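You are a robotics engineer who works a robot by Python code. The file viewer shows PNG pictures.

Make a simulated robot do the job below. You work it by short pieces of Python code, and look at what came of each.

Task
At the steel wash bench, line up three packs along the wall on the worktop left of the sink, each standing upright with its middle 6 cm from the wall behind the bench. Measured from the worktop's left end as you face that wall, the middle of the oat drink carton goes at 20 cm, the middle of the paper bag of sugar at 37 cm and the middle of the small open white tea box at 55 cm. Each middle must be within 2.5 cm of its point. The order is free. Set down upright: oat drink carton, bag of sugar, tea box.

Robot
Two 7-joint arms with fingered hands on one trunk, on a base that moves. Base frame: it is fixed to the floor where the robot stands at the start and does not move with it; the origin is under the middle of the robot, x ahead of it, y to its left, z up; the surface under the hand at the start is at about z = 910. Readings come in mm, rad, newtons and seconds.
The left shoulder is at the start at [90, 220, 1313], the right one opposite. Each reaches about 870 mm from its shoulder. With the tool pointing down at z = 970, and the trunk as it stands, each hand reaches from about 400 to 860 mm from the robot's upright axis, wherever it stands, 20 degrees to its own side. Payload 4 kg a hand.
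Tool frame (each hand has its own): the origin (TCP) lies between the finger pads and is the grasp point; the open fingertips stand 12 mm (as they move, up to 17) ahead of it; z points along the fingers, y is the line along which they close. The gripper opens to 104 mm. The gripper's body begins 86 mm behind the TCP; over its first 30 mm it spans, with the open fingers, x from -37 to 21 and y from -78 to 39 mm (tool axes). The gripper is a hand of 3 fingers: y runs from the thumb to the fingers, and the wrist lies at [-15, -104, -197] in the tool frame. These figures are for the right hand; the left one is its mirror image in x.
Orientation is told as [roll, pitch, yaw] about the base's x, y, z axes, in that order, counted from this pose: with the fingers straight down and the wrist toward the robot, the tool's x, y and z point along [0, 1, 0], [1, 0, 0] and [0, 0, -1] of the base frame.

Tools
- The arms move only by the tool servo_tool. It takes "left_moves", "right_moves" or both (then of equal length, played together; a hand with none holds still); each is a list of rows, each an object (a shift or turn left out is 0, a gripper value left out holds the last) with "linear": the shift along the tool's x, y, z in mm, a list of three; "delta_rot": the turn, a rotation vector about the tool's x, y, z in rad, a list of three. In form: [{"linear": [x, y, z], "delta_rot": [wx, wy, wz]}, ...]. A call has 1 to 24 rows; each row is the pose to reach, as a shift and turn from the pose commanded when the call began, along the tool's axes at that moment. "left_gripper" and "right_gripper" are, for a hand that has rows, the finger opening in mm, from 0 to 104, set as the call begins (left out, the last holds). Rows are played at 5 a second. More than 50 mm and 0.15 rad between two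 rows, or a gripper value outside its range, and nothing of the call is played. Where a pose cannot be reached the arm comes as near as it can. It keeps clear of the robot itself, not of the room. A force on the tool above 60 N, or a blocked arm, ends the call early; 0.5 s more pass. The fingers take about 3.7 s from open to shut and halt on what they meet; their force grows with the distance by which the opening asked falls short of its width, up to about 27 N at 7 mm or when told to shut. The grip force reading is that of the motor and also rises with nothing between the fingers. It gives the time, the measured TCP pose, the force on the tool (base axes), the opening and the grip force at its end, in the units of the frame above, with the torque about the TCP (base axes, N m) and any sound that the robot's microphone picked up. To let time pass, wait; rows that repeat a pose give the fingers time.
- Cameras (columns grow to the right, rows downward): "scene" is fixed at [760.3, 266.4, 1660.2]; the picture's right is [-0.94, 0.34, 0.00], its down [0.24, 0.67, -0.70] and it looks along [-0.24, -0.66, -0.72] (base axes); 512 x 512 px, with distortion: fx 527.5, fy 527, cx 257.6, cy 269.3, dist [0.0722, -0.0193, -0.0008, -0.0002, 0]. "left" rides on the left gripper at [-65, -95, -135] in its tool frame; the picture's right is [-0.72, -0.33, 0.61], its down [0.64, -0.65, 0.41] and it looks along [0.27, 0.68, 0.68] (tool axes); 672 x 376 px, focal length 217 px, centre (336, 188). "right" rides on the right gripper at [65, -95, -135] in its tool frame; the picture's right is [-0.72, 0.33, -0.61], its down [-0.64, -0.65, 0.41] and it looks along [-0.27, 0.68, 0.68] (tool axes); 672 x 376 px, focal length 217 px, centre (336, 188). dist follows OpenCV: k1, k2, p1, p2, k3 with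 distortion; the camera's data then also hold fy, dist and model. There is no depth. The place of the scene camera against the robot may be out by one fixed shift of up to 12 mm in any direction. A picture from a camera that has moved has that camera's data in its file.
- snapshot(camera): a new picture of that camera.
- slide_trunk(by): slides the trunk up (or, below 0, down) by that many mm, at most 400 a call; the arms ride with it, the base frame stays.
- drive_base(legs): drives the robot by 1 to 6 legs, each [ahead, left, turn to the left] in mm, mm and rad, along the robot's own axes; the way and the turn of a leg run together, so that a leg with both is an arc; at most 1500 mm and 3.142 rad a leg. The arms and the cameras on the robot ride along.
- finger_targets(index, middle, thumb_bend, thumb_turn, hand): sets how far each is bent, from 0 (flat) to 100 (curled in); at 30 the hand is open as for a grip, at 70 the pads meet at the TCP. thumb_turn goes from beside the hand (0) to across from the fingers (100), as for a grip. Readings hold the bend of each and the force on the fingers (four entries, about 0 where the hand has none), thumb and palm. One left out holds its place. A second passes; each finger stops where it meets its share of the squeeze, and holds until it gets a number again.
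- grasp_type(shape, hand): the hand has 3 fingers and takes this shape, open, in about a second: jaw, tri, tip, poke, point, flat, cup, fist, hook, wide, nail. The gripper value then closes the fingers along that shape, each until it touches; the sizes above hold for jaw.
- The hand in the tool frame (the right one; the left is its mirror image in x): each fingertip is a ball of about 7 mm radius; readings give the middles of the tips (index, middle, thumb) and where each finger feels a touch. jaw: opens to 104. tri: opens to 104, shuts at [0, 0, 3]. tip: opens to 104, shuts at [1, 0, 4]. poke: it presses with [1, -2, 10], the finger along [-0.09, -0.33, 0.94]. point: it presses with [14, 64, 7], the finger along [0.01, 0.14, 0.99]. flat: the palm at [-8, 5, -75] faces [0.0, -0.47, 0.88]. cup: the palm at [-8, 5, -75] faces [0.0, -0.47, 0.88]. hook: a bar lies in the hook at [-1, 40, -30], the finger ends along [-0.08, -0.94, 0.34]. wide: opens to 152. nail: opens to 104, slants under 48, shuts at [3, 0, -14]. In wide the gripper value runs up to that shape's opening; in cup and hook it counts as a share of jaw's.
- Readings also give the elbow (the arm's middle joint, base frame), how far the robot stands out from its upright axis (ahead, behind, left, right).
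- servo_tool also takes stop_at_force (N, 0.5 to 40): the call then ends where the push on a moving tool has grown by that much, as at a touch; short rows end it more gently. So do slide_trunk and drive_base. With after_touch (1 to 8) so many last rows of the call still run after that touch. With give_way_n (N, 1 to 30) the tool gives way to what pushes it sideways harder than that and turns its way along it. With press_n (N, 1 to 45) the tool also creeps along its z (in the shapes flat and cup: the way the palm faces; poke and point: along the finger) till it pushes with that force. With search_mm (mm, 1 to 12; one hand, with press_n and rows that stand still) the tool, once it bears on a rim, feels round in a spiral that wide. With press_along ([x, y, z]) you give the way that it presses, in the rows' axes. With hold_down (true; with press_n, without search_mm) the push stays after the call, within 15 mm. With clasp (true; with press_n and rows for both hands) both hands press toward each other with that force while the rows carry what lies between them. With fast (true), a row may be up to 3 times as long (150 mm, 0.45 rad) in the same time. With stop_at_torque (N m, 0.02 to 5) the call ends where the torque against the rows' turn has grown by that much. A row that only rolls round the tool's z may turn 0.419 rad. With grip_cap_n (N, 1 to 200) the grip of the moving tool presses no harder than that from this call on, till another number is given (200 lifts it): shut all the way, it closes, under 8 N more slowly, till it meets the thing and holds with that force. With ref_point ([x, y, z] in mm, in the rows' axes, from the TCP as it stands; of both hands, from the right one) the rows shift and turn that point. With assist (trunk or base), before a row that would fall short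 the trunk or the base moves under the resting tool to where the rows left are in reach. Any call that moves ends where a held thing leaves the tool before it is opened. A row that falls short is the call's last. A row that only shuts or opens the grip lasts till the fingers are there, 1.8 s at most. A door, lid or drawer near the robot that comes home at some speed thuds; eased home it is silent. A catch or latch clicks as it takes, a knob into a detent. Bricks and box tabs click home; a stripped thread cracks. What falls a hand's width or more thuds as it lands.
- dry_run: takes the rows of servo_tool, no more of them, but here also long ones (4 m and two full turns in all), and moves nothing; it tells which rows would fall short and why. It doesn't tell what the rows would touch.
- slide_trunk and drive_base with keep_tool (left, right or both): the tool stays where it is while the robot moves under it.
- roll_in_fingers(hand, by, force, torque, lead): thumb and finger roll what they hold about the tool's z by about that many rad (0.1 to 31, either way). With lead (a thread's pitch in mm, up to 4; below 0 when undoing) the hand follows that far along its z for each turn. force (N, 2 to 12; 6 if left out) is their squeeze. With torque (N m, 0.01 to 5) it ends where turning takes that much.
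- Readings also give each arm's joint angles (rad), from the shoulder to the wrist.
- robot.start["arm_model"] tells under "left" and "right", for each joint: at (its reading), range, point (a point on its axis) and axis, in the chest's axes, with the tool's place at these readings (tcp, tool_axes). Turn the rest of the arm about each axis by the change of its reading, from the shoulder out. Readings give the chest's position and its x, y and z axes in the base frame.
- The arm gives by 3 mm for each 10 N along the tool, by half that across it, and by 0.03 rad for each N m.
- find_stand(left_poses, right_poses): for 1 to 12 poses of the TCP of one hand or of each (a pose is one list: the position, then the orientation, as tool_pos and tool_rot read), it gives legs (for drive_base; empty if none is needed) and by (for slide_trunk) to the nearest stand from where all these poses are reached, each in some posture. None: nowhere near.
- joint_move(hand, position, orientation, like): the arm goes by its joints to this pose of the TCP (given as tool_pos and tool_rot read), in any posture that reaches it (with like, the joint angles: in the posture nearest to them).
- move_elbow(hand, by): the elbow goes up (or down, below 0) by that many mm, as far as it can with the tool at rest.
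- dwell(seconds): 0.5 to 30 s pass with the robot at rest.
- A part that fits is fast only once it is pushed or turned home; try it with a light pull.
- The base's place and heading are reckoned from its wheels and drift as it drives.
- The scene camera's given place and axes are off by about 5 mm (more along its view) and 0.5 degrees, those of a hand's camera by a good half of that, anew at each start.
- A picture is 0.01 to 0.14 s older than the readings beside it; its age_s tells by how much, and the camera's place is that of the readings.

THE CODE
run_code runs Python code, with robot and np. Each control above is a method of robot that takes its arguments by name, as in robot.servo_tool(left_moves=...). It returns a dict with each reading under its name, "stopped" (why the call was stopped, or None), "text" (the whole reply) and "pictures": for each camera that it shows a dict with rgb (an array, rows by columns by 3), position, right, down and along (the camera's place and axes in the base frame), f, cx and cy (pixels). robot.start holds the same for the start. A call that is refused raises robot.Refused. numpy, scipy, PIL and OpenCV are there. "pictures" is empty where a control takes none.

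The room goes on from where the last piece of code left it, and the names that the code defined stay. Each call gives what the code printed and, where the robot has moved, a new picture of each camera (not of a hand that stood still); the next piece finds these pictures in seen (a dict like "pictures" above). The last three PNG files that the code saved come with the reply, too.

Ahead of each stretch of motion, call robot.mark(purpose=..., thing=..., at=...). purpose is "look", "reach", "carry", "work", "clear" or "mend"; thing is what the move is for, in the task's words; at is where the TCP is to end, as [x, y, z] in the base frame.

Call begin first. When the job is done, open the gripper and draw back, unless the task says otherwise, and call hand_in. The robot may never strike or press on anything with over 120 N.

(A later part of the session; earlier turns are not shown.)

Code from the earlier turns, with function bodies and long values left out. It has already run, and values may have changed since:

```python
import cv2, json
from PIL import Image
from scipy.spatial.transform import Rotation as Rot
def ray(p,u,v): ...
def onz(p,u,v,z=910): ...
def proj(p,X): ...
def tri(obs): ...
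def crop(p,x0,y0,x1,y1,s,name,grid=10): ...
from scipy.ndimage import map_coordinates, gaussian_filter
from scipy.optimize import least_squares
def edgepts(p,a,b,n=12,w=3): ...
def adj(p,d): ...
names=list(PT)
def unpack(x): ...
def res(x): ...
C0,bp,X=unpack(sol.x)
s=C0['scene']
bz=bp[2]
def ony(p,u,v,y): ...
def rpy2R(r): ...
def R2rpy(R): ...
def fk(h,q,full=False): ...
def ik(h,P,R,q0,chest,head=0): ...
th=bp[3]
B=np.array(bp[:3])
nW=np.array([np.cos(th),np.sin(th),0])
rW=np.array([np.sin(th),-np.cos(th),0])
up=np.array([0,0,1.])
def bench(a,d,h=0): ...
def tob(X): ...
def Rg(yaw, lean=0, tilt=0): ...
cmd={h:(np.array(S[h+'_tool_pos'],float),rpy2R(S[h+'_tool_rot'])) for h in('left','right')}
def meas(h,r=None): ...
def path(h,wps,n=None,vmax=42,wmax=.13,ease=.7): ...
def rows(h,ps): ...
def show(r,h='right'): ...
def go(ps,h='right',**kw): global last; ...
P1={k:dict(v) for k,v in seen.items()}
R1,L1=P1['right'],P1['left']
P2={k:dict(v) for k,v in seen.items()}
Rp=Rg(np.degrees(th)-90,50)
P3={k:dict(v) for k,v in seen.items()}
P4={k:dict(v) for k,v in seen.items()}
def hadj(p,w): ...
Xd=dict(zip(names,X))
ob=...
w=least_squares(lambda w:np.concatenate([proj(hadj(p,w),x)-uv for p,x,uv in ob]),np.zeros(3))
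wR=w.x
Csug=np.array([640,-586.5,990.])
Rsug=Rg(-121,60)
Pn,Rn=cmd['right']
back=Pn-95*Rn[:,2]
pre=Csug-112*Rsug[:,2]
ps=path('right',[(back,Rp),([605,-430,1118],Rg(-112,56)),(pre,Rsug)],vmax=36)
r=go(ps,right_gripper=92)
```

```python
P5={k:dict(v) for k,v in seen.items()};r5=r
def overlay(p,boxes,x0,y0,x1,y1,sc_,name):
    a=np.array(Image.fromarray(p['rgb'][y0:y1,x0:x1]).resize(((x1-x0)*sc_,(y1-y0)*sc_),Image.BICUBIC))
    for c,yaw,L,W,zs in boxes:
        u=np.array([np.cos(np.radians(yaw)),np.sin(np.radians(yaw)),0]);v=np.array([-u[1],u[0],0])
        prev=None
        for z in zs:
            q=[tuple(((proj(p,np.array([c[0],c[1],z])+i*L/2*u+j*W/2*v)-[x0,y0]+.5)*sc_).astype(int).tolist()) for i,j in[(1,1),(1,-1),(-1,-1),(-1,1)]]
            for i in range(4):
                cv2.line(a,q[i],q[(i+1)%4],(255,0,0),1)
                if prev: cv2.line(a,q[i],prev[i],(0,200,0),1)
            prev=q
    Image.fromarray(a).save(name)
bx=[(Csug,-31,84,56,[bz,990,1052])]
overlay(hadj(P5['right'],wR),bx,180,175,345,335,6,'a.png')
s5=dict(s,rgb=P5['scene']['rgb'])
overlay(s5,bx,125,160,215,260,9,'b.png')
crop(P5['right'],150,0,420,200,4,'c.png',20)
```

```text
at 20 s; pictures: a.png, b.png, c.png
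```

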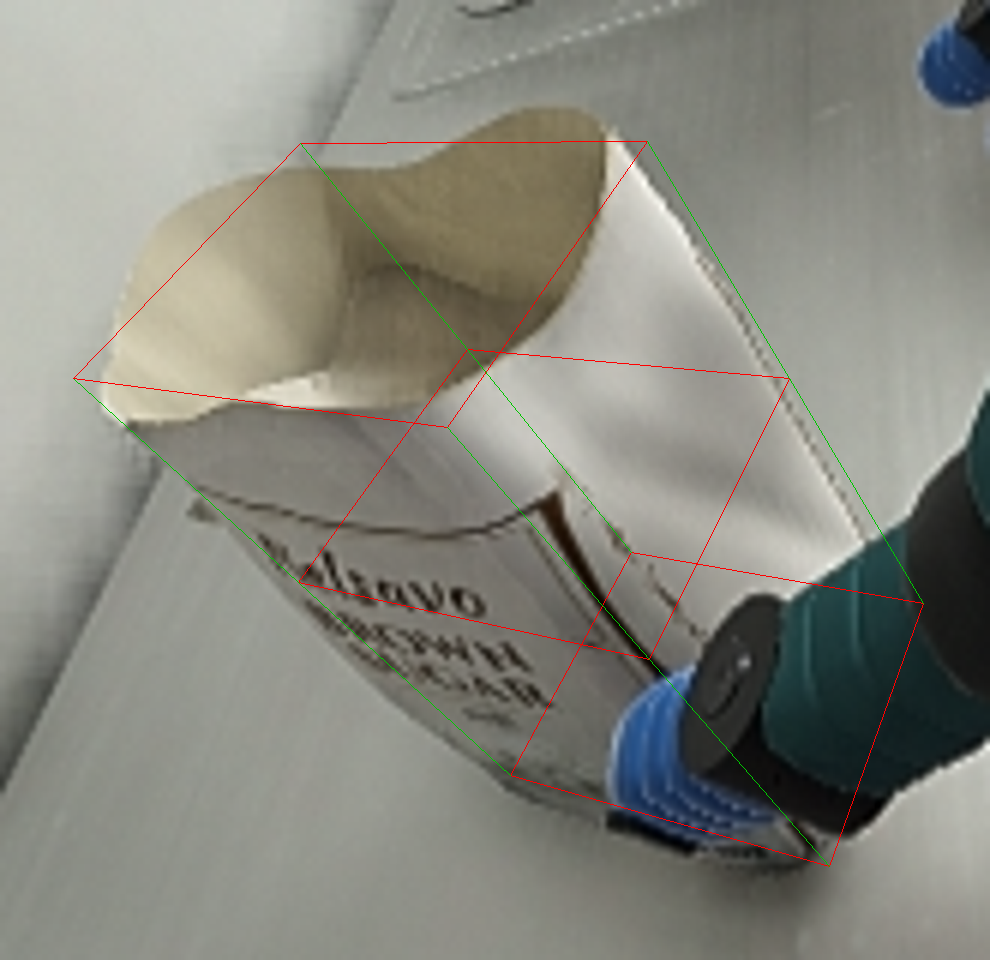

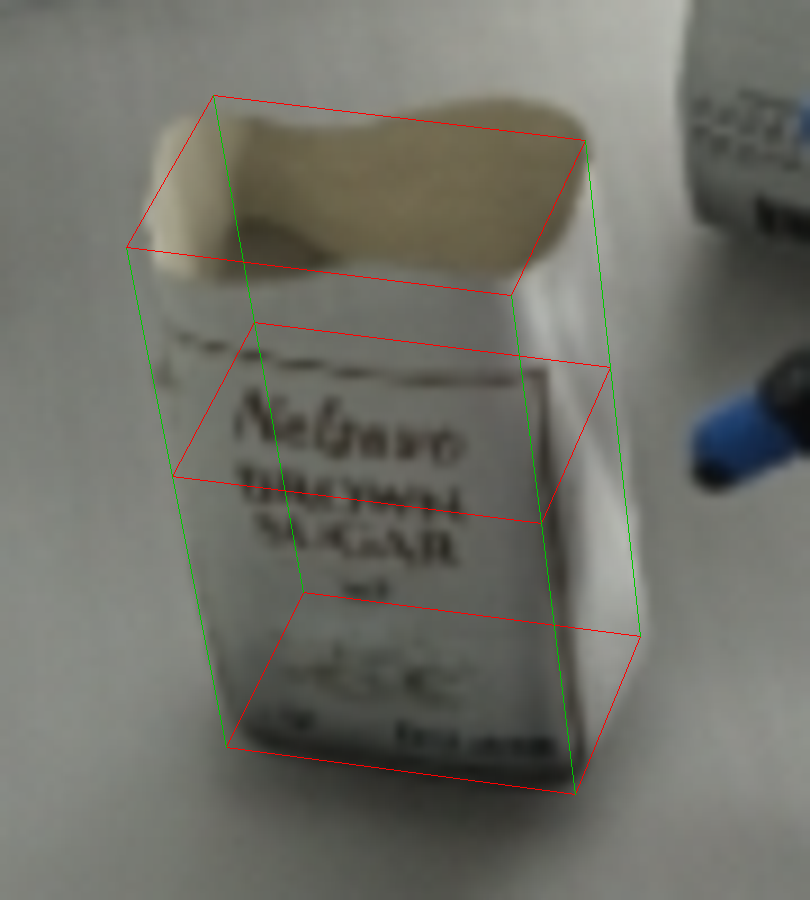

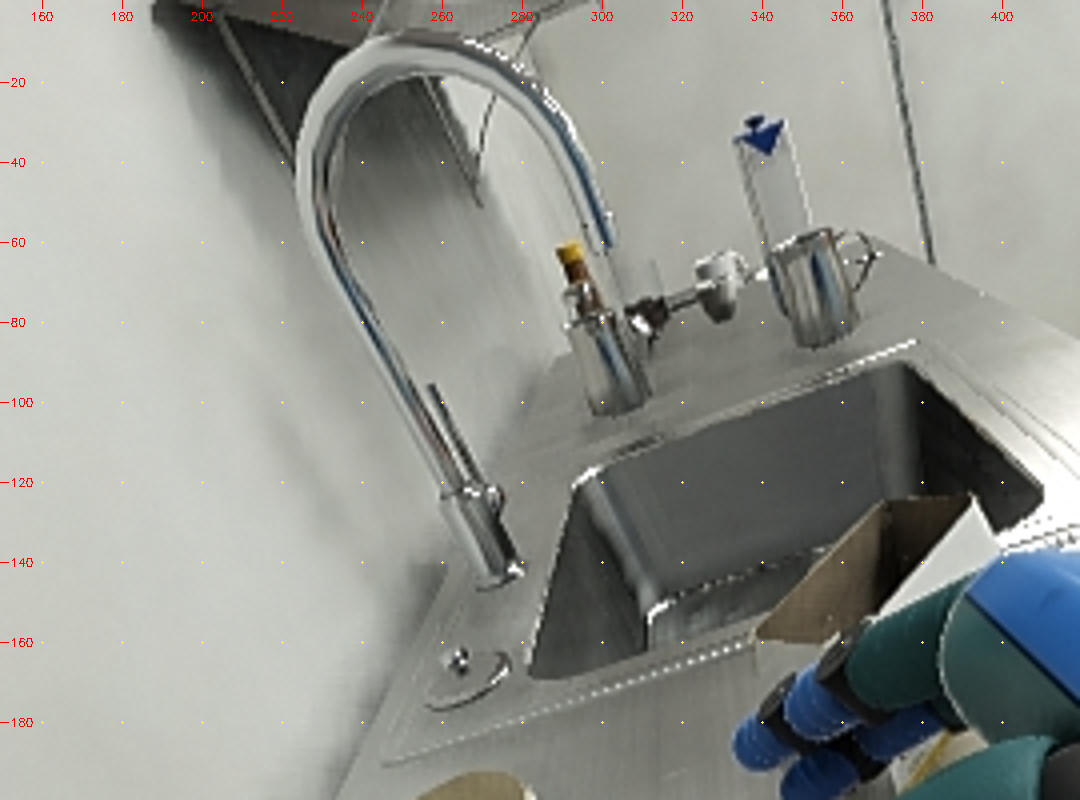

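```python
Csug=np.array([640.5,-585.5,979.]);G=Csug-4*Rsug[:,2]
robot.mark(purpose='reach',thing='paper bag of sugar',at=G.tolist())
r=go(path('right',[(G,Rsug)],vmax=22));show(r)
if not r['stopped']:
    r=go([(G,Rsug)],right_gripper=38,grip_cap_n=12);show(r);print(r.get('right_touch'),r.get('right_mean force'))
```

```text
stopped: None t 21.9
  tool_pos [637.9, -582.8, 979.0]
  tool_rot [1.048, -0.001, -2.112]
  wrist_force [-3.2, 1.4, 1.0]
  moment [0.01, -0.08, -0.02]
  finger_gap 90.5
  finger_force 0.0
  finger forces [2.2, 0.0, 0.0, 0.0, 1.3, 0.1]
  fingertips [[5.7, 53.3, 4.0], [-11.2, 52.7, 3.8], [-0.4, -53.6, 3.3]]
  joint angles [0.37, 0.613, -0.106, 1.309, -0.501, -1.356, 2.625]
  elbow [216.5, -396.8, 1065.7]
stopped: None t 23.4
  tool_pos [638.2, -583.3, 979.3]
  tool_rot [1.047, -0.004, -2.117]
  wrist_force [-1.5, -1.1, 1.4]
  moment [-0.03, 0.01, -0.05]
  finger_gap 70.8
  finger_force 12.2
  finger forces [4.6, 4.6, 0.0, 0.1, 7.2, 0.1]
  fingertips [[4.8, 39.8, 4.9], [-11.0, 35.2, 3.3], [-0.1, -39.3, 4.0]]
  joint angles [0.372, 0.613, -0.106, 1.306, -0.503, -1.358, 2.625]
  elbow [216.5, -396.8, 1065.7]
[[10.8, 30.1, -55.4], [-12.0, 29.6, 3.4], [4.0, -32.1, -52.0]] [-2.07, -0.31, 0.56]
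at 23 s; pictures: scene, right
```

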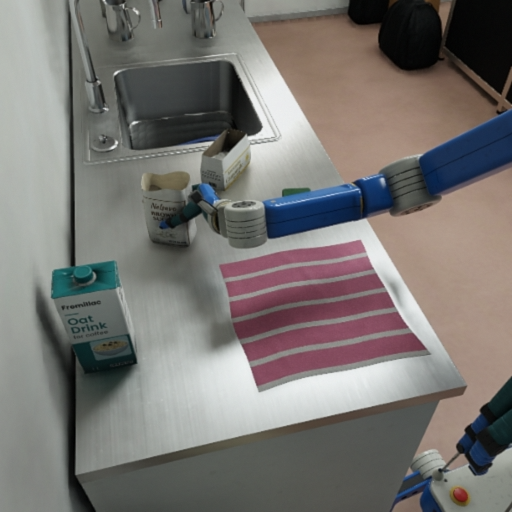

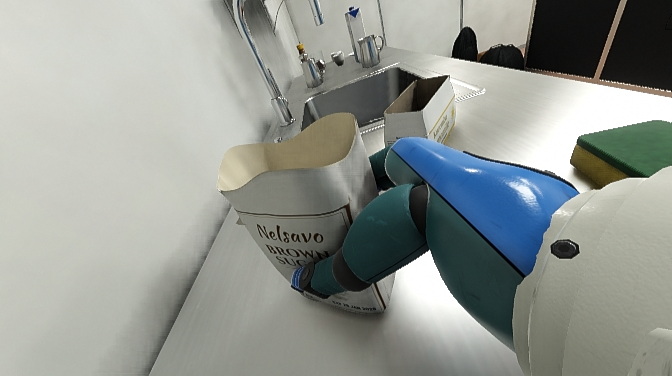

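```python
P6={k:dict(v) for k,v in seen.items()};r6=r
bx=[([640,-586.5],-31,84,56,[bz,990,1052])]
overlay(hadj(P6['right'],wR),bx,200,95,420,330,4,'a.png')
overlay(dict(s,rgb=P6['scene']['rgb']),bx,125,160,235,260,9,'b.png')
print(r['text'])
```

```text
t: 23.4
left_tool_pos: [467.7, 131.9, 1244.5]
left_tool_rot: [0.001, 0.0, 0.0]
left_wrist_force: [-0.1, -0.1, -0.3]
left_mean force: [0.03, 0.21, 0.0]
left_moment: [0.0, 0.02, 0.01]
left_finger_gap: 103.8
left_finger_force: 0.0
left_shape: jaw
left_bend: [30.0, 30.0, 30.0, 97.0]
left_finger forces: [0.0, 0.1, 0.0, 0.0, 0.1, 0.0]
left_fingertips: [[-6.3, 57.4, 2.6], [11.1, 59.5, 4.1], [-0.9, -59.6, 1.9]]
left_joint angles: [1.328, 1.171, -0.752, 2.323, 1.283, -1.735, 1.353]
left_elbow: [309.5, 453.5, 1349.4]
right_tool_pos: [638.2, -583.3, 979.3]
right_tool_rot: [1.047, -0.004, -2.117]
right_wrist_force: [-1.5, -1.1, 1.4]
right_mean force: [-2.07, -0.31, 0.56]
right_moment: [-0.03, 0.01, -0.05]
right_finger_gap: 70.8
right_finger_force: 12.2
right_shape: jaw
right_bend: [44.0, 49.0, 41.0, 99.0]
right_finger forces: [4.6, 4.6, 0.0, 0.1, 7.2, 0.1]
right_fingertips: [[4.8, 39.8, 4.9], [-11.0, 35.2, 3.3], [-0.1, -39.3, 4.0]]
right_touch: [[10.8, 30.1, -55.4], [-12.0, 29.6, 3.4], [4.0, -32.1, -52.0]]
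right_joint angles: [0.372, 0.613, -0.106, 1.306, -0.503, -1.358, 2.625]
right_elbow: [216.5, -396.8, 1065.7]
right joints allow a turn about the tool's z of: [3.316, -4.014]
trunk travel left (down, up): [-712.0, 228.0]
robot x, y, heading: [-1.4, 3.1, -0.002]
stands out: [675.0, 306.0, 522.0, 631.0]
chest position: [2.7, -1.3, 1296.1]
chest axes: [[1.0, 0.0, -0.0019], [0.0, 1.0, 0.0006], [0.0019, -0.0006, 1.0]]
at 23 s; pictures: a.png, b.png
```

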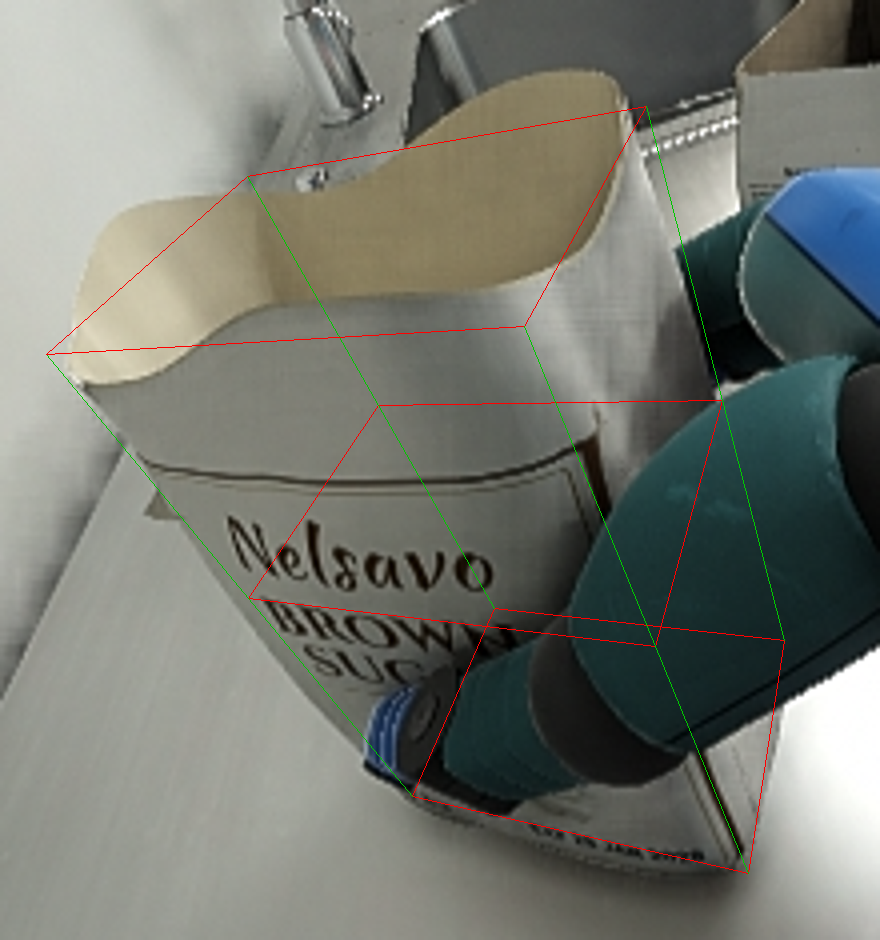

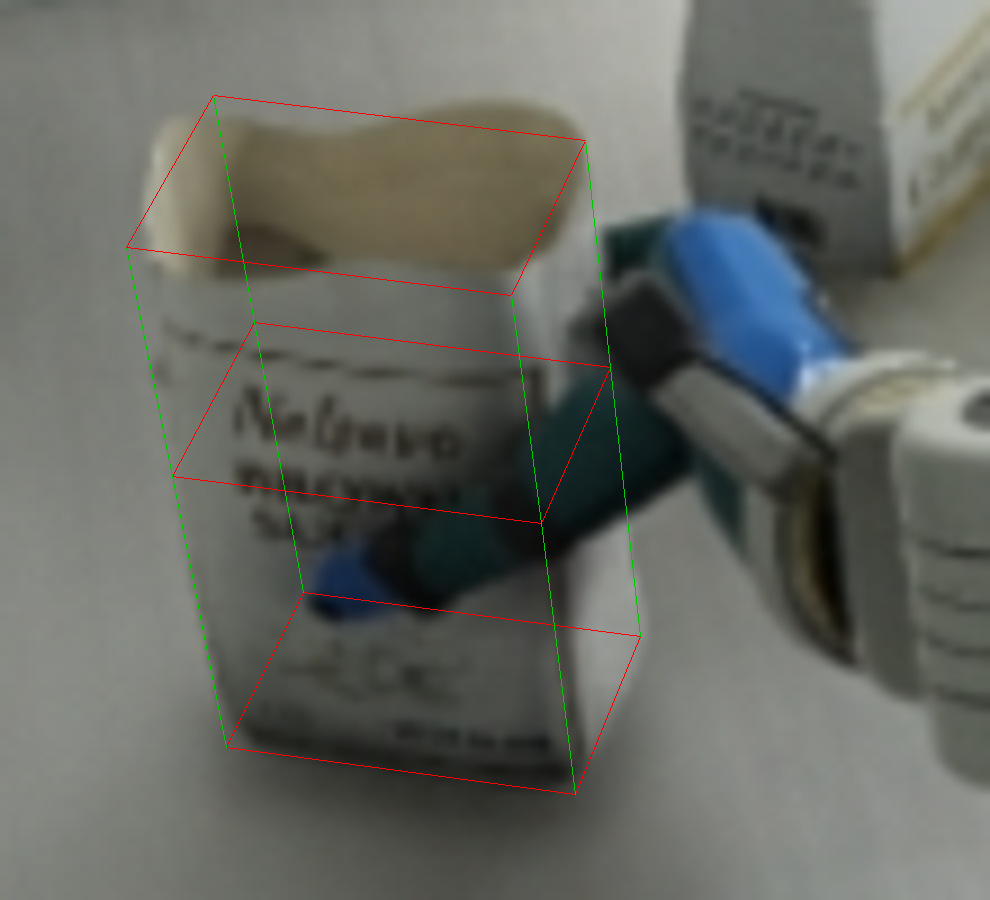

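```python
Rsp=Rg(np.degrees(th)-90,60)
Tsug=bench(371,56,979-bz)-5*Rsp[:,2]
robot.mark(purpose='carry',thing='paper bag of sugar',at=Tsug.tolist())
r=go([(G+dz*up,Rsug) for dz in(3,9,16,22)],grip_cap_n=15);show(r);print(r.get('right_touch'))
```

```text
stopped: None t 25.4
  tool_pos [639.1, -583.3, 999.9]
  tool_rot [1.044, -0.003, -2.111]
  wrist_force [-0.5, 0.5, -9.4]
  moment [-0.04, 0.04, 0.02]
  finger_gap 52.9
  finger_force 15.1
  finger forces [3.9, 9.9, 0.1, 0.0, 13.2, 0.0]
  fingertips [[6.8, 31.7, 4.2], [-11.6, 31.2, 4.4], [-2.2, -39.3, 3.6]]
  joint angles [0.37, 0.642, -0.101, 1.377, -0.466, -1.41, 2.583]
  elbow [215.3, -401.0, 1066.9]
[[5.4, 27.0, 4.6], [-10.6, 25.9, 5.2], [-2.8, -34.4, 3.3]]
at 25 s; pictures: scene, right
```

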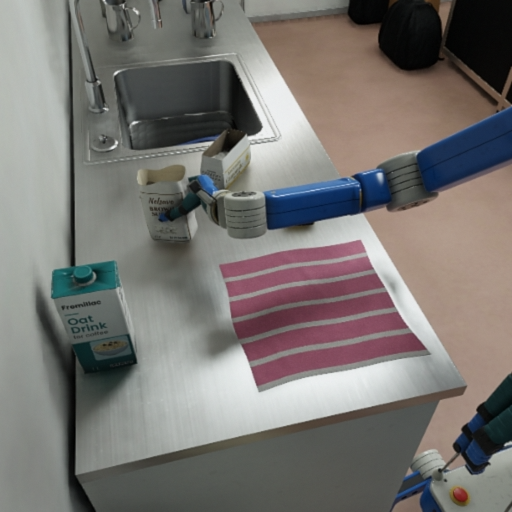

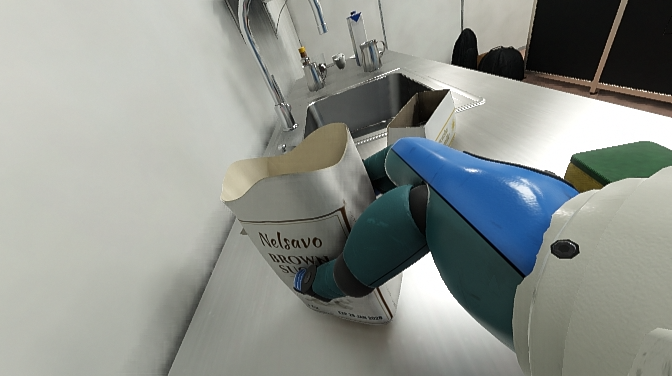

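```python
P7={k:dict(v) for k,v in seen.items()};r7=r
crop(P6['right'],210,105,410,335,5,'a.png')
crop(P7['right'],210,105,410,335,5,'b.png')
crop(P7['scene'],125,155,215,255,9,'c.png')
```

```text
at 25 s; pictures: a.png, b.png, c.png
```

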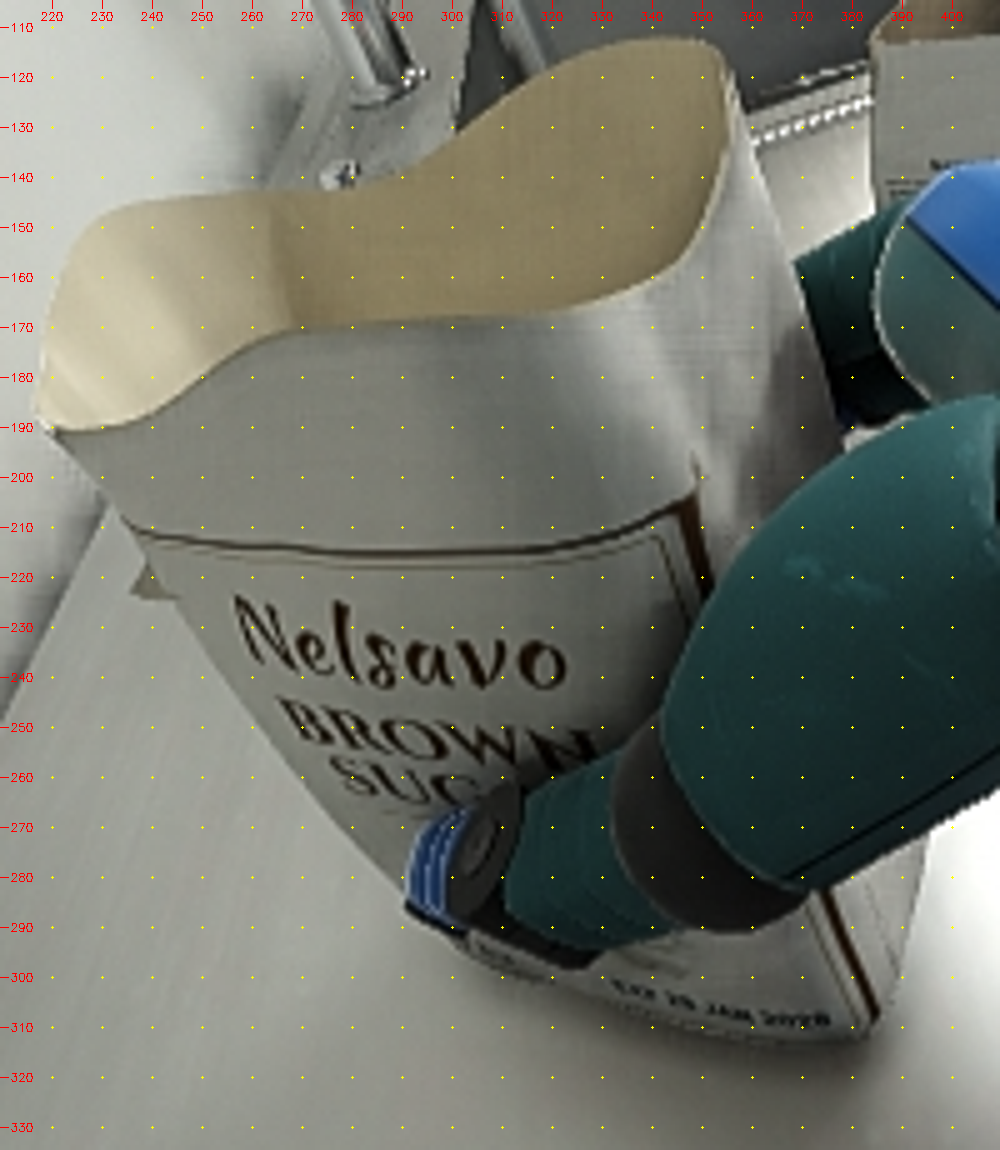

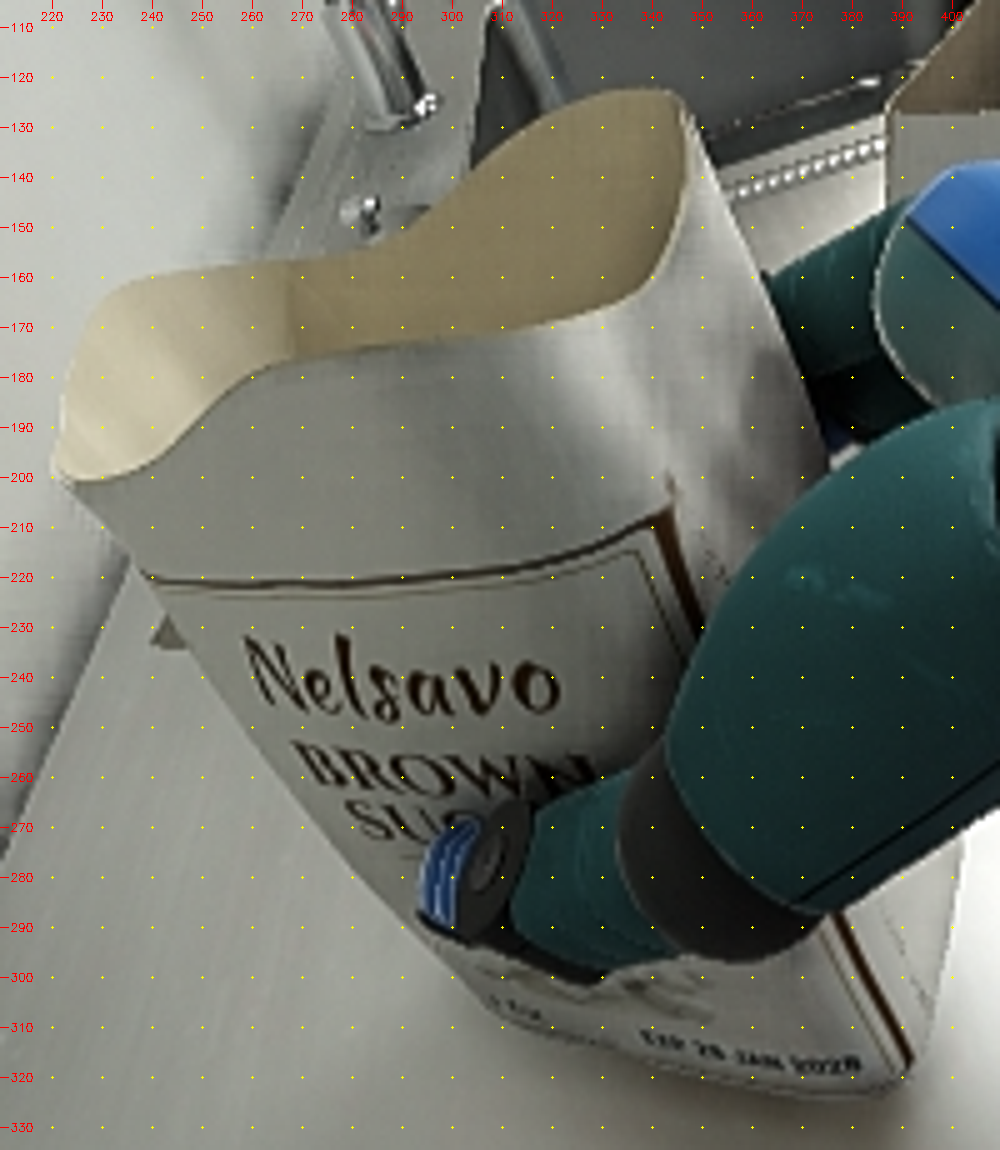

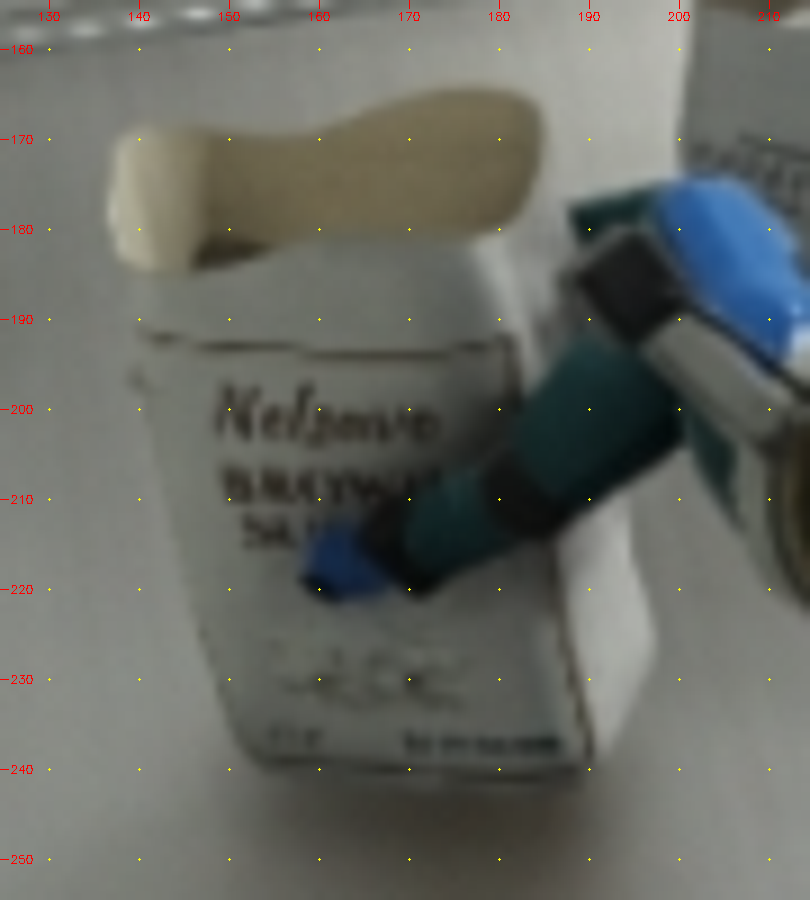

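```python
h6=hadj(P6['right'],wR);h7=hadj(P7['right'],wR)
F=[((184.7,200.3),(348.5,203),(181.7,191.7),(344,206)),
   ((142.5,196),(235,209),(140,191.3),(238,219.5)),
   ((141.5,201.5),(236,223.5),(139,197),(240,233.5)),
   ((188.7,243.5),(385,309),(190.3,238.7),(392,318)),
   ((185.8,242.3),(375.5,308.5),(186.8,237.3),(382,317.5)),
   ((168.8,241),(332,302),(169.3,237),(337.5,312)),
   ((173.5,209.3),(319,237.5),(171.5,202),(317,242))]
A=np.array([tri([(s,*f[0]),(h6,*f[1])])[0] for f in F]);print(A,[tri([(s,*f[0]),(h6,*f[1])])[1] for f in F])
c0=np.array([641,-586.5,bz])
def rr(x):
    Y=(A-c0)@Rot.from_rotvec(x[3:]).as_matrix().T+c0+x[:3]
    return np.concatenate([np.r_[2*((proj(s,y)-proj(s,a))-(np.array(f[2])-f[0])),(proj(h7,y)-proj(h6,a))-(np.array(f[3])-f[1])] for y,a,f in zip(Y,A,F)])
so=least_squares(rr,np.zeros(6),x_scale='jac');print(so.x[:3],np.degrees(so.x[3:]),np.abs(so.fun).max())
print('about closing line',np.degrees(so.x[3:])@Rsug[:,1])
```

```text
[[ 615.1 -536.  1036.7]
 [ 686.8 -581.1 1031.1]
 [ 691.  -577.4 1022. ]
 [ 617.9 -537.4  923.6]
 [ 624.  -537.4  929.1]
 [ 656.  -552.7  930.3]
 [ 637.5 -544.  1014.6]] [[0.8, 0.8], [0.7, 0.7], [0.3, 0.3], [0.4, 0.4], [0.9, 0.9], [1.4, 1.4], [0.6, 0.6]]
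[-2.84  9.13 14.41] [4.58 2.94 0.87] 1.1091701243973944
about closing line -4.877502187496186
at 25 s; pictures: none, as the robot has not moved
```

```python
Pm,Rm=meas('right')
base_t=Rm.T@(c0+so.x[:3]-Pm)
Rlev=Rot.from_rotvec(so.x[3:]).as_matrix().T@Rm
dyaw=np.degrees(th)+31
Rsp=Rot.from_euler('z',dyaw,degrees=True).as_matrix()@Rlev
Rmid=Rot.from_euler('z',dyaw*.55,degrees=True).as_matrix()@Rlev
Tsug=bench(371,55,0)-Rsp@base_t
print(base_t,Tsug,R2rpy(Rsp))
robot.mark(purpose='carry',thing='paper bag of sugar',at=Tsug.tolist())
mid=(Pm+Tsug)/2;mid[2]=Tsug[2]+27
ps=path('right',[(mid,Rmid),(Tsug+15*up-2*nW,Rsp)],vmax=17,wmax=.08)
print(len(ps))
r=go(ps,grip_cap_n=21);show(r);print(r.get('right_touch'))
```

```text
[-68.17  -4.83  35.19] [ 793.49 -499.74  985.67] [ 1.13 -0.04 -1.7 ]
13
stopped: None t 28.6
  tool_pos [793.4, -498.1, 997.3]
  tool_rot [1.13, -0.045, -1.698]
  wrist_force [-0.4, 0.6, -9.6]
  moment [-0.05, 0.02, 0.0]
  finger_gap 52.1
  finger_force 20.7
  finger forces [6.5, 11.3, 0.0, 0.0, 17.6, 0.0]
  fingertips [[6.8, 31.7, 4.2], [-11.8, 30.7, 4.7], [-1.7, -39.2, 3.0]]
  joint angles [0.67, 0.559, -0.279, 0.913, -0.534, -0.897, 2.637]
  elbow [297.4, -362.5, 1108.1]
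[[5.6, 26.3, 3.9], [-11.7, 25.6, 4.8], [-1.7, -33.7, 3.4]]
at 29 s; pictures: scene, right
```

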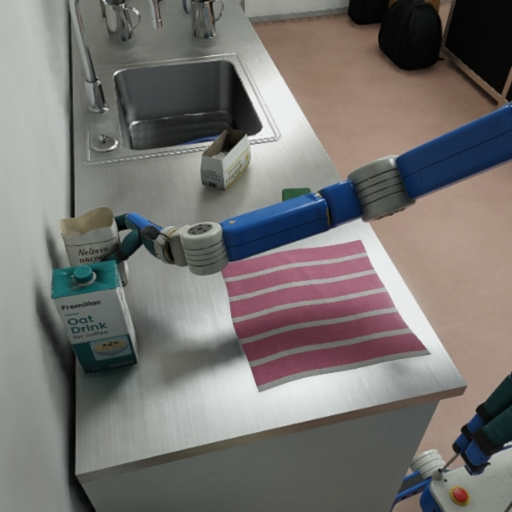

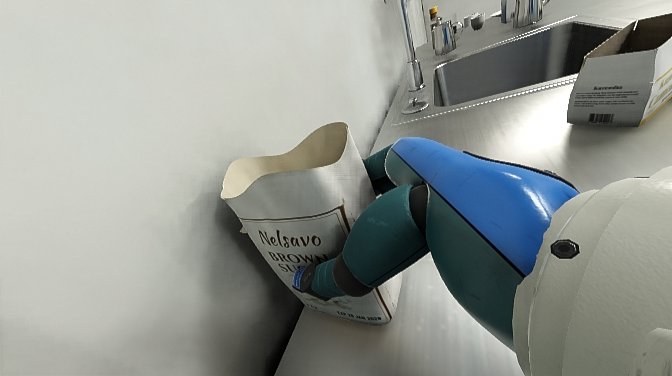

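```python
P8={k:dict(v) for k,v in seen.items()};r8=r
ps=[(Tsug+dz*up-2*nW,Rsp) for dz in(11,7,4,2,0,-2,-3.5)]
r=go(ps,stop_at_force=8);show(r);print(r.get('right_touch'))
Pm,Rm=meas('right');print(tob(Pm+Rm@base_t))
```

```text
stopped: stopped in row 7 (right hand): the force on the tool changed by as much as was asked; the commanded pose now lies on the row's line, as far along as the tool got t 30.8
  tool_pos [793.0, -498.1, 984.2]
  tool_rot [1.132, -0.051, -1.699]
  wrist_force [2.1, -0.4, -2.8]
  moment [-0.19, 0.02, 0.01]
  finger_gap 52.1
  finger_force 20.8
  finger forces [5.8, 11.6, 0.0, 0.0, 17.8, 0.0]
  fingertips [[6.8, 31.7, 4.2], [-10.6, 29.9, 5.4], [-0.4, -39.1, 2.8]]
  joint angles [0.679, 0.541, -0.286, 0.853, -0.576, -0.864, 2.683]
  elbow [301.9, -355.4, 1105.8]
[[7.4, 26.8, 4.4], [-10.8, 25.3, 5.1], [-0.2, -34.0, 2.7]]
[369.93  55.49  -1.47]
at 31 s; pictures: scene, right
```

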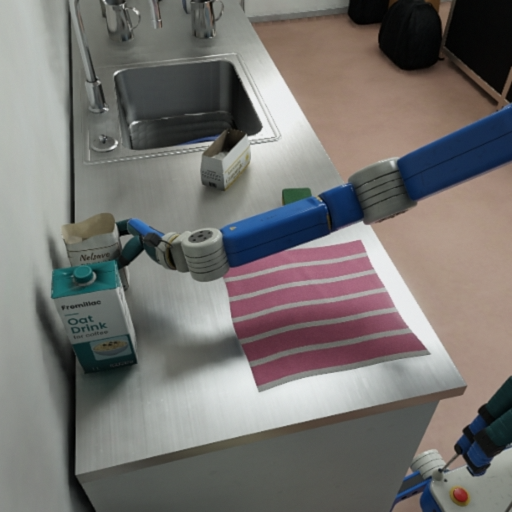

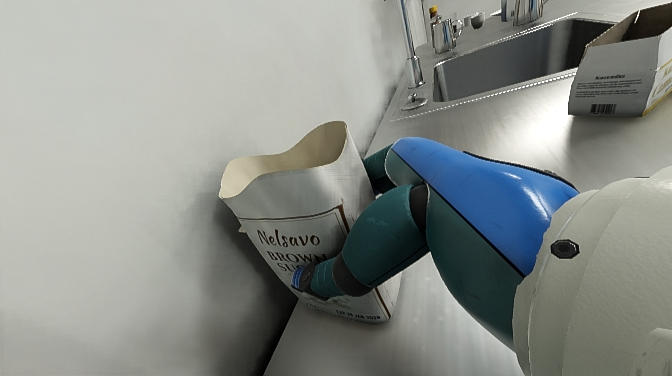

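```python
P9={k:dict(v) for k,v in seen.items()};r9=r
bx=[([463,-767.5],44,128,58,[bz,950,990])]
overlay(hadj(P9['right'],wR),bx,555,0,672,125,7,'a.png')
overlay(dict(s,rgb=P9['scene']['rgb']),bx,190,120,265,200,11,'b.png')
overlay(hadj(P6['right'],wR),bx,370,65,470,160,9,'c.png')
qR=np.array(r['right_joint angles']);ch=np.array(r['chest position'])
for sh in (200,250,300,350):
  for ln in (0,-15,15,30):
    c=ch+sh*rW;out=[]
    q=qR
    for k,(P,R) in dict(G=([463,-767.5,958],Rg(-46,ln,15)),P=(bench(550,58,49),Rg(-6.4,ln,15))).items():
        q,e=ik('right',P,R,q,c);pts=fk('right',q,True)[2]+c
        print(sh,ln,k,round(e,1),q,pts[3].round())
```

```text
200 0 G 0.0 [ 0.14  1.63 -0.73  1.9   0.31 -0.95  1.87] [  89. -741. 1300.]
200 0 P 0.5 [ 0.93  0.72 -0.49  0.46  1.15 -0.51 -0.25] [ 322. -577. 1190.]
200 -15 G 0.0 [ 0.21  1.49 -0.68  1.87  0.33 -1.23  1.53] [ 105. -737. 1260.]
200 -15 P 0.2 [ 0.95  0.79 -0.86  0.65  0.79 -0.49  0.27] [ 316. -590. 1197.]
200 15 G 0.0 [ 0.07  1.71 -0.78  1.88  0.11 -0.7   2.29] [  78. -741. 1323.]
200 15 P 9.6 [ 1.    0.65  0.02  0.2   1.22 -0.62 -0.66] [ 337. -564. 1209.]
200 30 G 0.0 [-0.14  1.7  -0.64  1.83 -0.26 -0.54  2.79] [  61. -742. 1317.]
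200 30 P 27.1 [ 1.02  0.77 -1.13  0.19 -0.45  0.62  2.37] [ 328. -576. 1203.]
250 0 G 0.0 [ 0.15  1.53 -0.67  1.99  0.28 -1.12  1.83] [  89. -789. 1272.]
250 0 P 0.3 [ 0.91  0.76 -0.72  0.67  1.01 -0.5   0.17] [ 308. -637. 1187.]
250 -15 G 0.0 [ 0.24  1.39 -0.67  1.95  0.29 -1.39  1.52] [ 112. -780. 1233.]
250 -15 P 0.1 [ 0.95  0.77 -0.89  0.77  0.61 -0.57  0.48] [ 312. -634. 1193.]
250 15 G 0.0 [ 0.07  1.64 -0.71  1.99  0.14 -0.86  2.21] [  75. -791. 1302.]
250 15 P 0.5 [ 0.91  0.64 -0.24  0.45  1.23 -0.59 -0.33] [ 318. -615. 1179.]
250 30 G 0.0 [-0.1   1.65 -0.63  1.95 -0.16 -0.68  2.65] [  57. -792. 1304.]
250 30 P 11.2 [ 0.99  0.58  0.37  0.19  1.1  -0.72 -0.65] [ 331. -607. 1199.]
300 0 G 0.0 [ 0.18  1.41 -0.64  2.06  0.25 -1.29  1.78] [  94. -832. 1236.]
300 0 P 0.2 [ 0.93  0.75 -0.81  0.78  0.83 -0.53  0.44] [ 306. -681. 1186.]
300 -15 G 0.0 [ 0.29  1.28 -0.68  2.    0.23 -1.54  1.5 ] [ 124. -818. 1203.]
300 -15 P 0.1 [ 0.95  0.72 -0.88  0.83  0.49 -0.66  0.6 ] [ 313. -669. 1187.]
300 15 G 0.0 [ 0.07  1.52 -0.65  2.08  0.15 -1.04  2.12] [  73. -839. 1267.]
300 15 P 0.3 [ 0.86  0.67 -0.48  0.66  1.15 -0.54  0.03] [ 302. -671. 1167.]
300 30 G 0.0 [-0.09  1.55 -0.59  2.05 -0.09 -0.83  2.5 ] [  52. -841. 1274.]
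300 30 P 0.7 [ 0.92  0.54  0.1   0.38  1.21 -0.68 -0.44] [ 320. -642. 1172.]
350 0 G 0.0 [ 0.23  1.27 -0.65  2.11  0.19 -1.46  1.73] [ 106. -868. 1197.]
350 0 P 0.1 [ 0.94  0.7  -0.83  0.84  0.68 -0.59  0.61] [ 308. -715. 1182.]
350 -15 G 0.0 [ 0.36  1.16 -0.72  2.03  0.18 -1.69  1.49] [ 140. -849. 1174.]
350 -15 P 0.1 [ 0.98  0.64 -0.88  0.85  0.4  -0.73  0.68] [ 317. -697. 1182.]
350 15 G 0.0 [ 0.1   1.38 -0.62  2.14  0.12 -1.21  2.03] [  77. -881. 1223.]
350 15 P 0.2 [ 0.88  0.68 -0.64  0.76  1.02 -0.51  0.32] [ 299. -717. 1168.]
350 30 G 0.0 [-0.05  1.42 -0.56  2.13 -0.06 -0.98  2.35] [  50. -885. 1233.]
350 30 P 0.4 [ 0.84  0.53 -0.14  0.6   1.2  -0.61 -0.14] [ 301. -691. 1147.]
at 31 s; pictures: a.png, b.png, c.png
```

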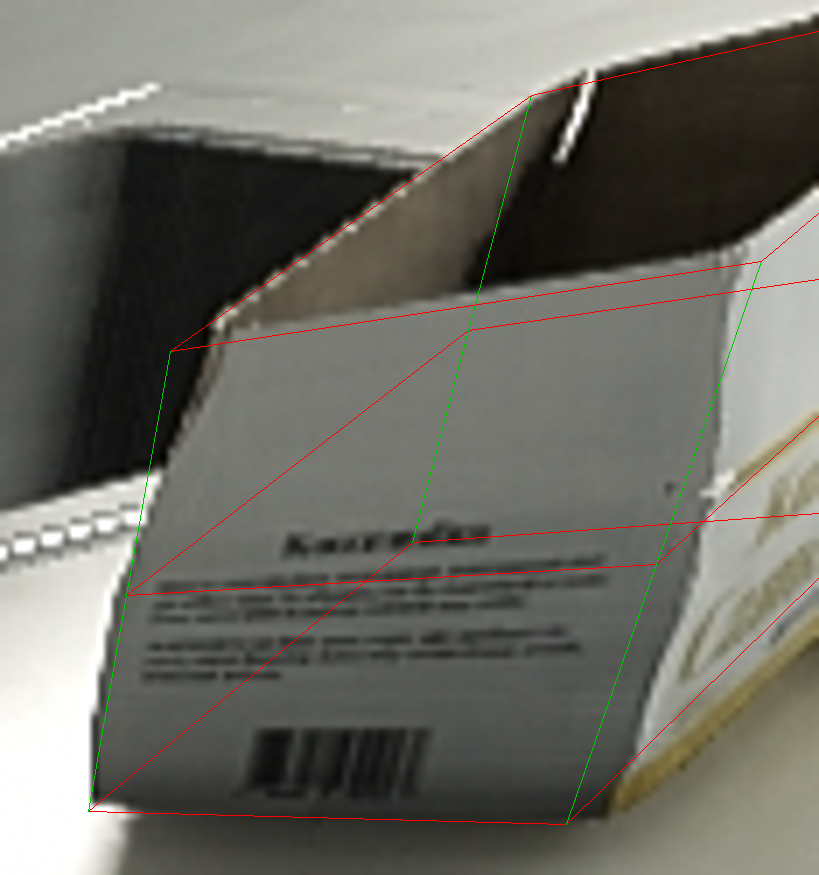

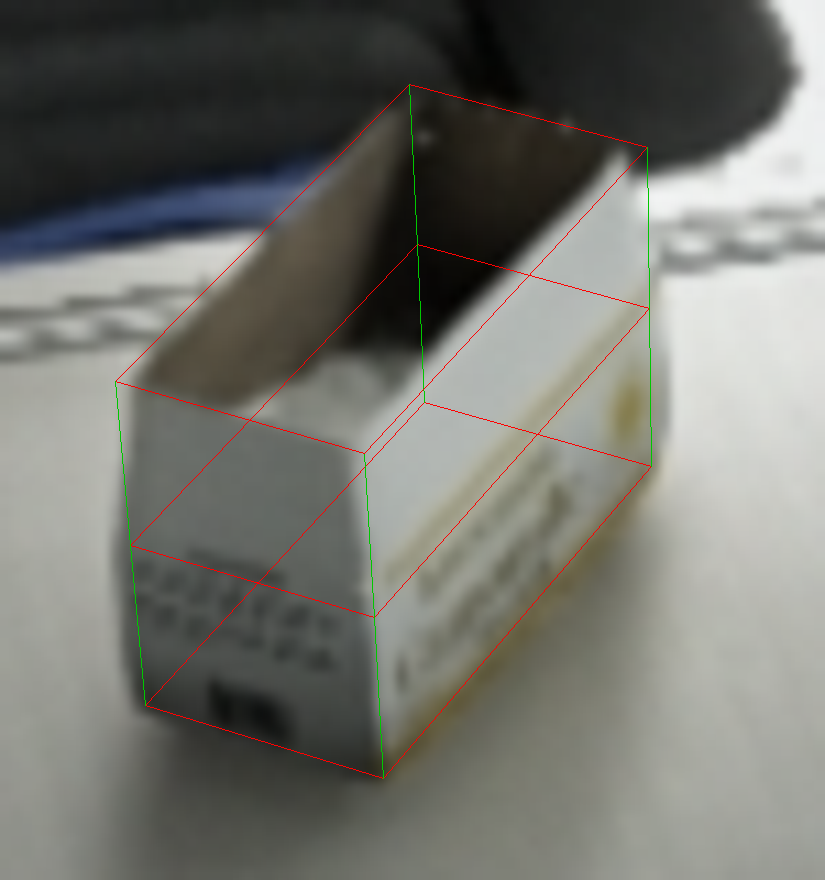

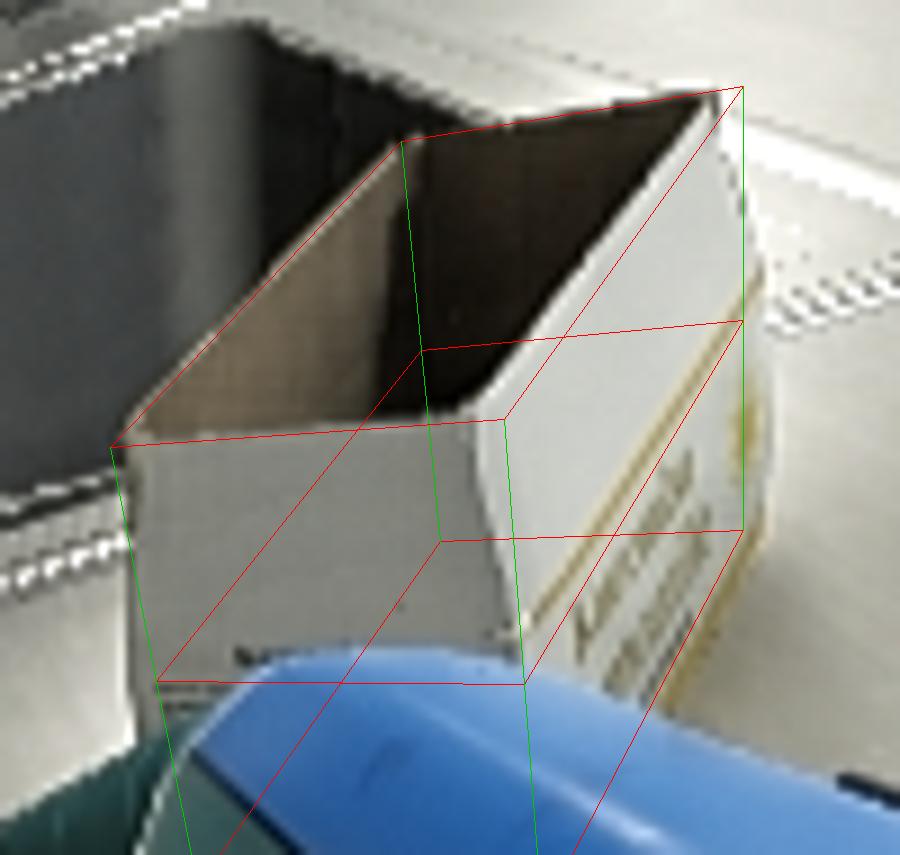

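```python
import matplotlib
matplotlib.use('Agg')
import matplotlib.pyplot as plt
views={'scene':(dict(s,rgb=P1['scene']['rgb']),(560,740)),'scene_b':(dict(s,rgb=P1['scene']['rgb']),(30,90)),
 'L0':(C0['left'],(30,90)),'R1':(hadj(R1,wR),(25,70)),'R2':(hadj(P2['right'],wR),(25,70)),
 'R3':(hadj(P3['right'],wR),(560,740)),'R5':(hadj(P5['right'],wR),(300,450)),'R8':(hadj(P8['right'],wR),(650,760))}
fig,ax=plt.subplots(figsize=(11,7));prof={}
ds=np.arange(-60,20,.5)
for k,(p,(a0,a1)) in views.items():
    g=p['rgb'].astype(float).mean(2);v=[]
    for a in np.linspace(a0,a1,12):
        uv=np.array([proj(p,bench(a,d)) for d in ds]);v.append(map_coordinates(g,[uv[:,1],uv[:,0]],order=1))
    v=np.mean(v,0);c=tob(p['position']);prof[k]=(v,c)
    ax.plot(-ds,v,label=f'{k} d={c[1]:.0f} h={c[2]:.0f}')
ax.legend();ax.grid();fig.savefig('a.png')
```

```text
Traceback (most recent call last):
  File "code27", line 2, in <module>
    import matplotlib
ModuleNotFoundError: No module named 'matplotlib'
at 31 s; pictures: none, as the robot has not moved
```

```python
views={'scene':(dict(s,rgb=P1['scene']['rgb']),(560,740)),'scene_b':(dict(s,rgb=P1['scene']['rgb']),(30,90)),
 'L0':(C0['left'],(30,90)),'R1':(hadj(R1,wR),(25,70)),'R2':(hadj(P2['right'],wR),(25,70)),
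 'R3':(hadj(P3['right'],wR),(560,740)),'R5':(hadj(P5['right'],wR),(300,450)),'R8':(hadj(P8['right'],wR),(650,760)),'R8n':(hadj(P8['right'],wR),(275,320)),'R3n':(hadj(P3['right'],wR),(110,150))}
ds=np.arange(6,-41,-2.);print(-ds)
np.set_printoptions(linewidth=200)
for k,(p,(a0,a1)) in views.items():
    g=p['rgb'].astype(float).mean(2);v=[]
    for a in np.linspace(a0,a1,12):
        uv=np.array([proj(p,bench(a,d)) for d in ds]);v.append(map_coordinates(g,[uv[:,1],uv[:,0]],order=1))
    v=np.mean(v,0);c=tob(p['position'])
    print(f'{k:8s} d={c[1]:.0f} h={c[2]:.0f}',v.round().astype(int))
def gam(p,x0,y0,x1,y1,k,name,g=.5):
    q=dict(p,rgb=((p['rgb']/255.)**g*255).astype(np.uint8));crop(q,x0,y0,x1,y1,k,name)
gam(P8['right'],230,280,330,376,8,'a.png');gam(P1['scene'],30,420,130,512,8,'b.png');gam(L1,440,165,510,235,12,'c.png')
```

```text
[-6. -4. -2. -0.  2.  4.  6.  8. 10. 12. 14. 16. 18. 20. 22. 24. 26. 28. 30. 32. 34. 36. 38. 40.]
scene    d=176 h=754 [132 134 131  80  31  19  26  50  86 113 125 136 149 158 165 169 172 173 173 173 173 173 173 173]
scene_b  d=176 h=754 [130 130 134  63   9  10  14  28  58  77  95 111 121 130 135 136 137 137 136 135 133 132 131 130]
L0       d=398 h=457 [ 96  96  92  84  75  70  71  74  79  85  91  96 101 106 109 112 115 117 119 120 122 123 125 126]
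R1       d=349 h=362 [111 108  86  68  69  75  81  88  96 104 111 117 122 126 130 133 135 138 140 141 143 144 146 147]
R2       d=283 h=298 [104 104 106  99  63  57  62  68  76  85  93 100 107 113 117 121 124 127 129 131 133 134 135 136]
R3       d=125 h=315 [132 131  96  61  56  76 105 118 126 133 142 151 155 160 163 166 169 171 173 175 176 177 178 178]
R5       d=324 h=258 [35 35 36 28 21 22 24 25 27 29 31 32 33 34 35 36 36 36 37 37 37 38 38 38]
R8       d=152 h=201 [149 153 136 111 107 118 129 136 143 147 153 160 165 171 175 178 180 181 184 184 185 185 185 185]
R8n      d=152 h=201 [49 53 53 39  1  3  5  8 11 18 22 27 30 32 34 35 36 43 44 46 48 49 51 53]
R3n      d=125 h=315 [54 53 62  5  5  9 13 20 27 34 40 44 48 50 52 53 54 55 57 58 58 59 59 59]
at 31 s; pictures: a.png, b.png, c.png
```

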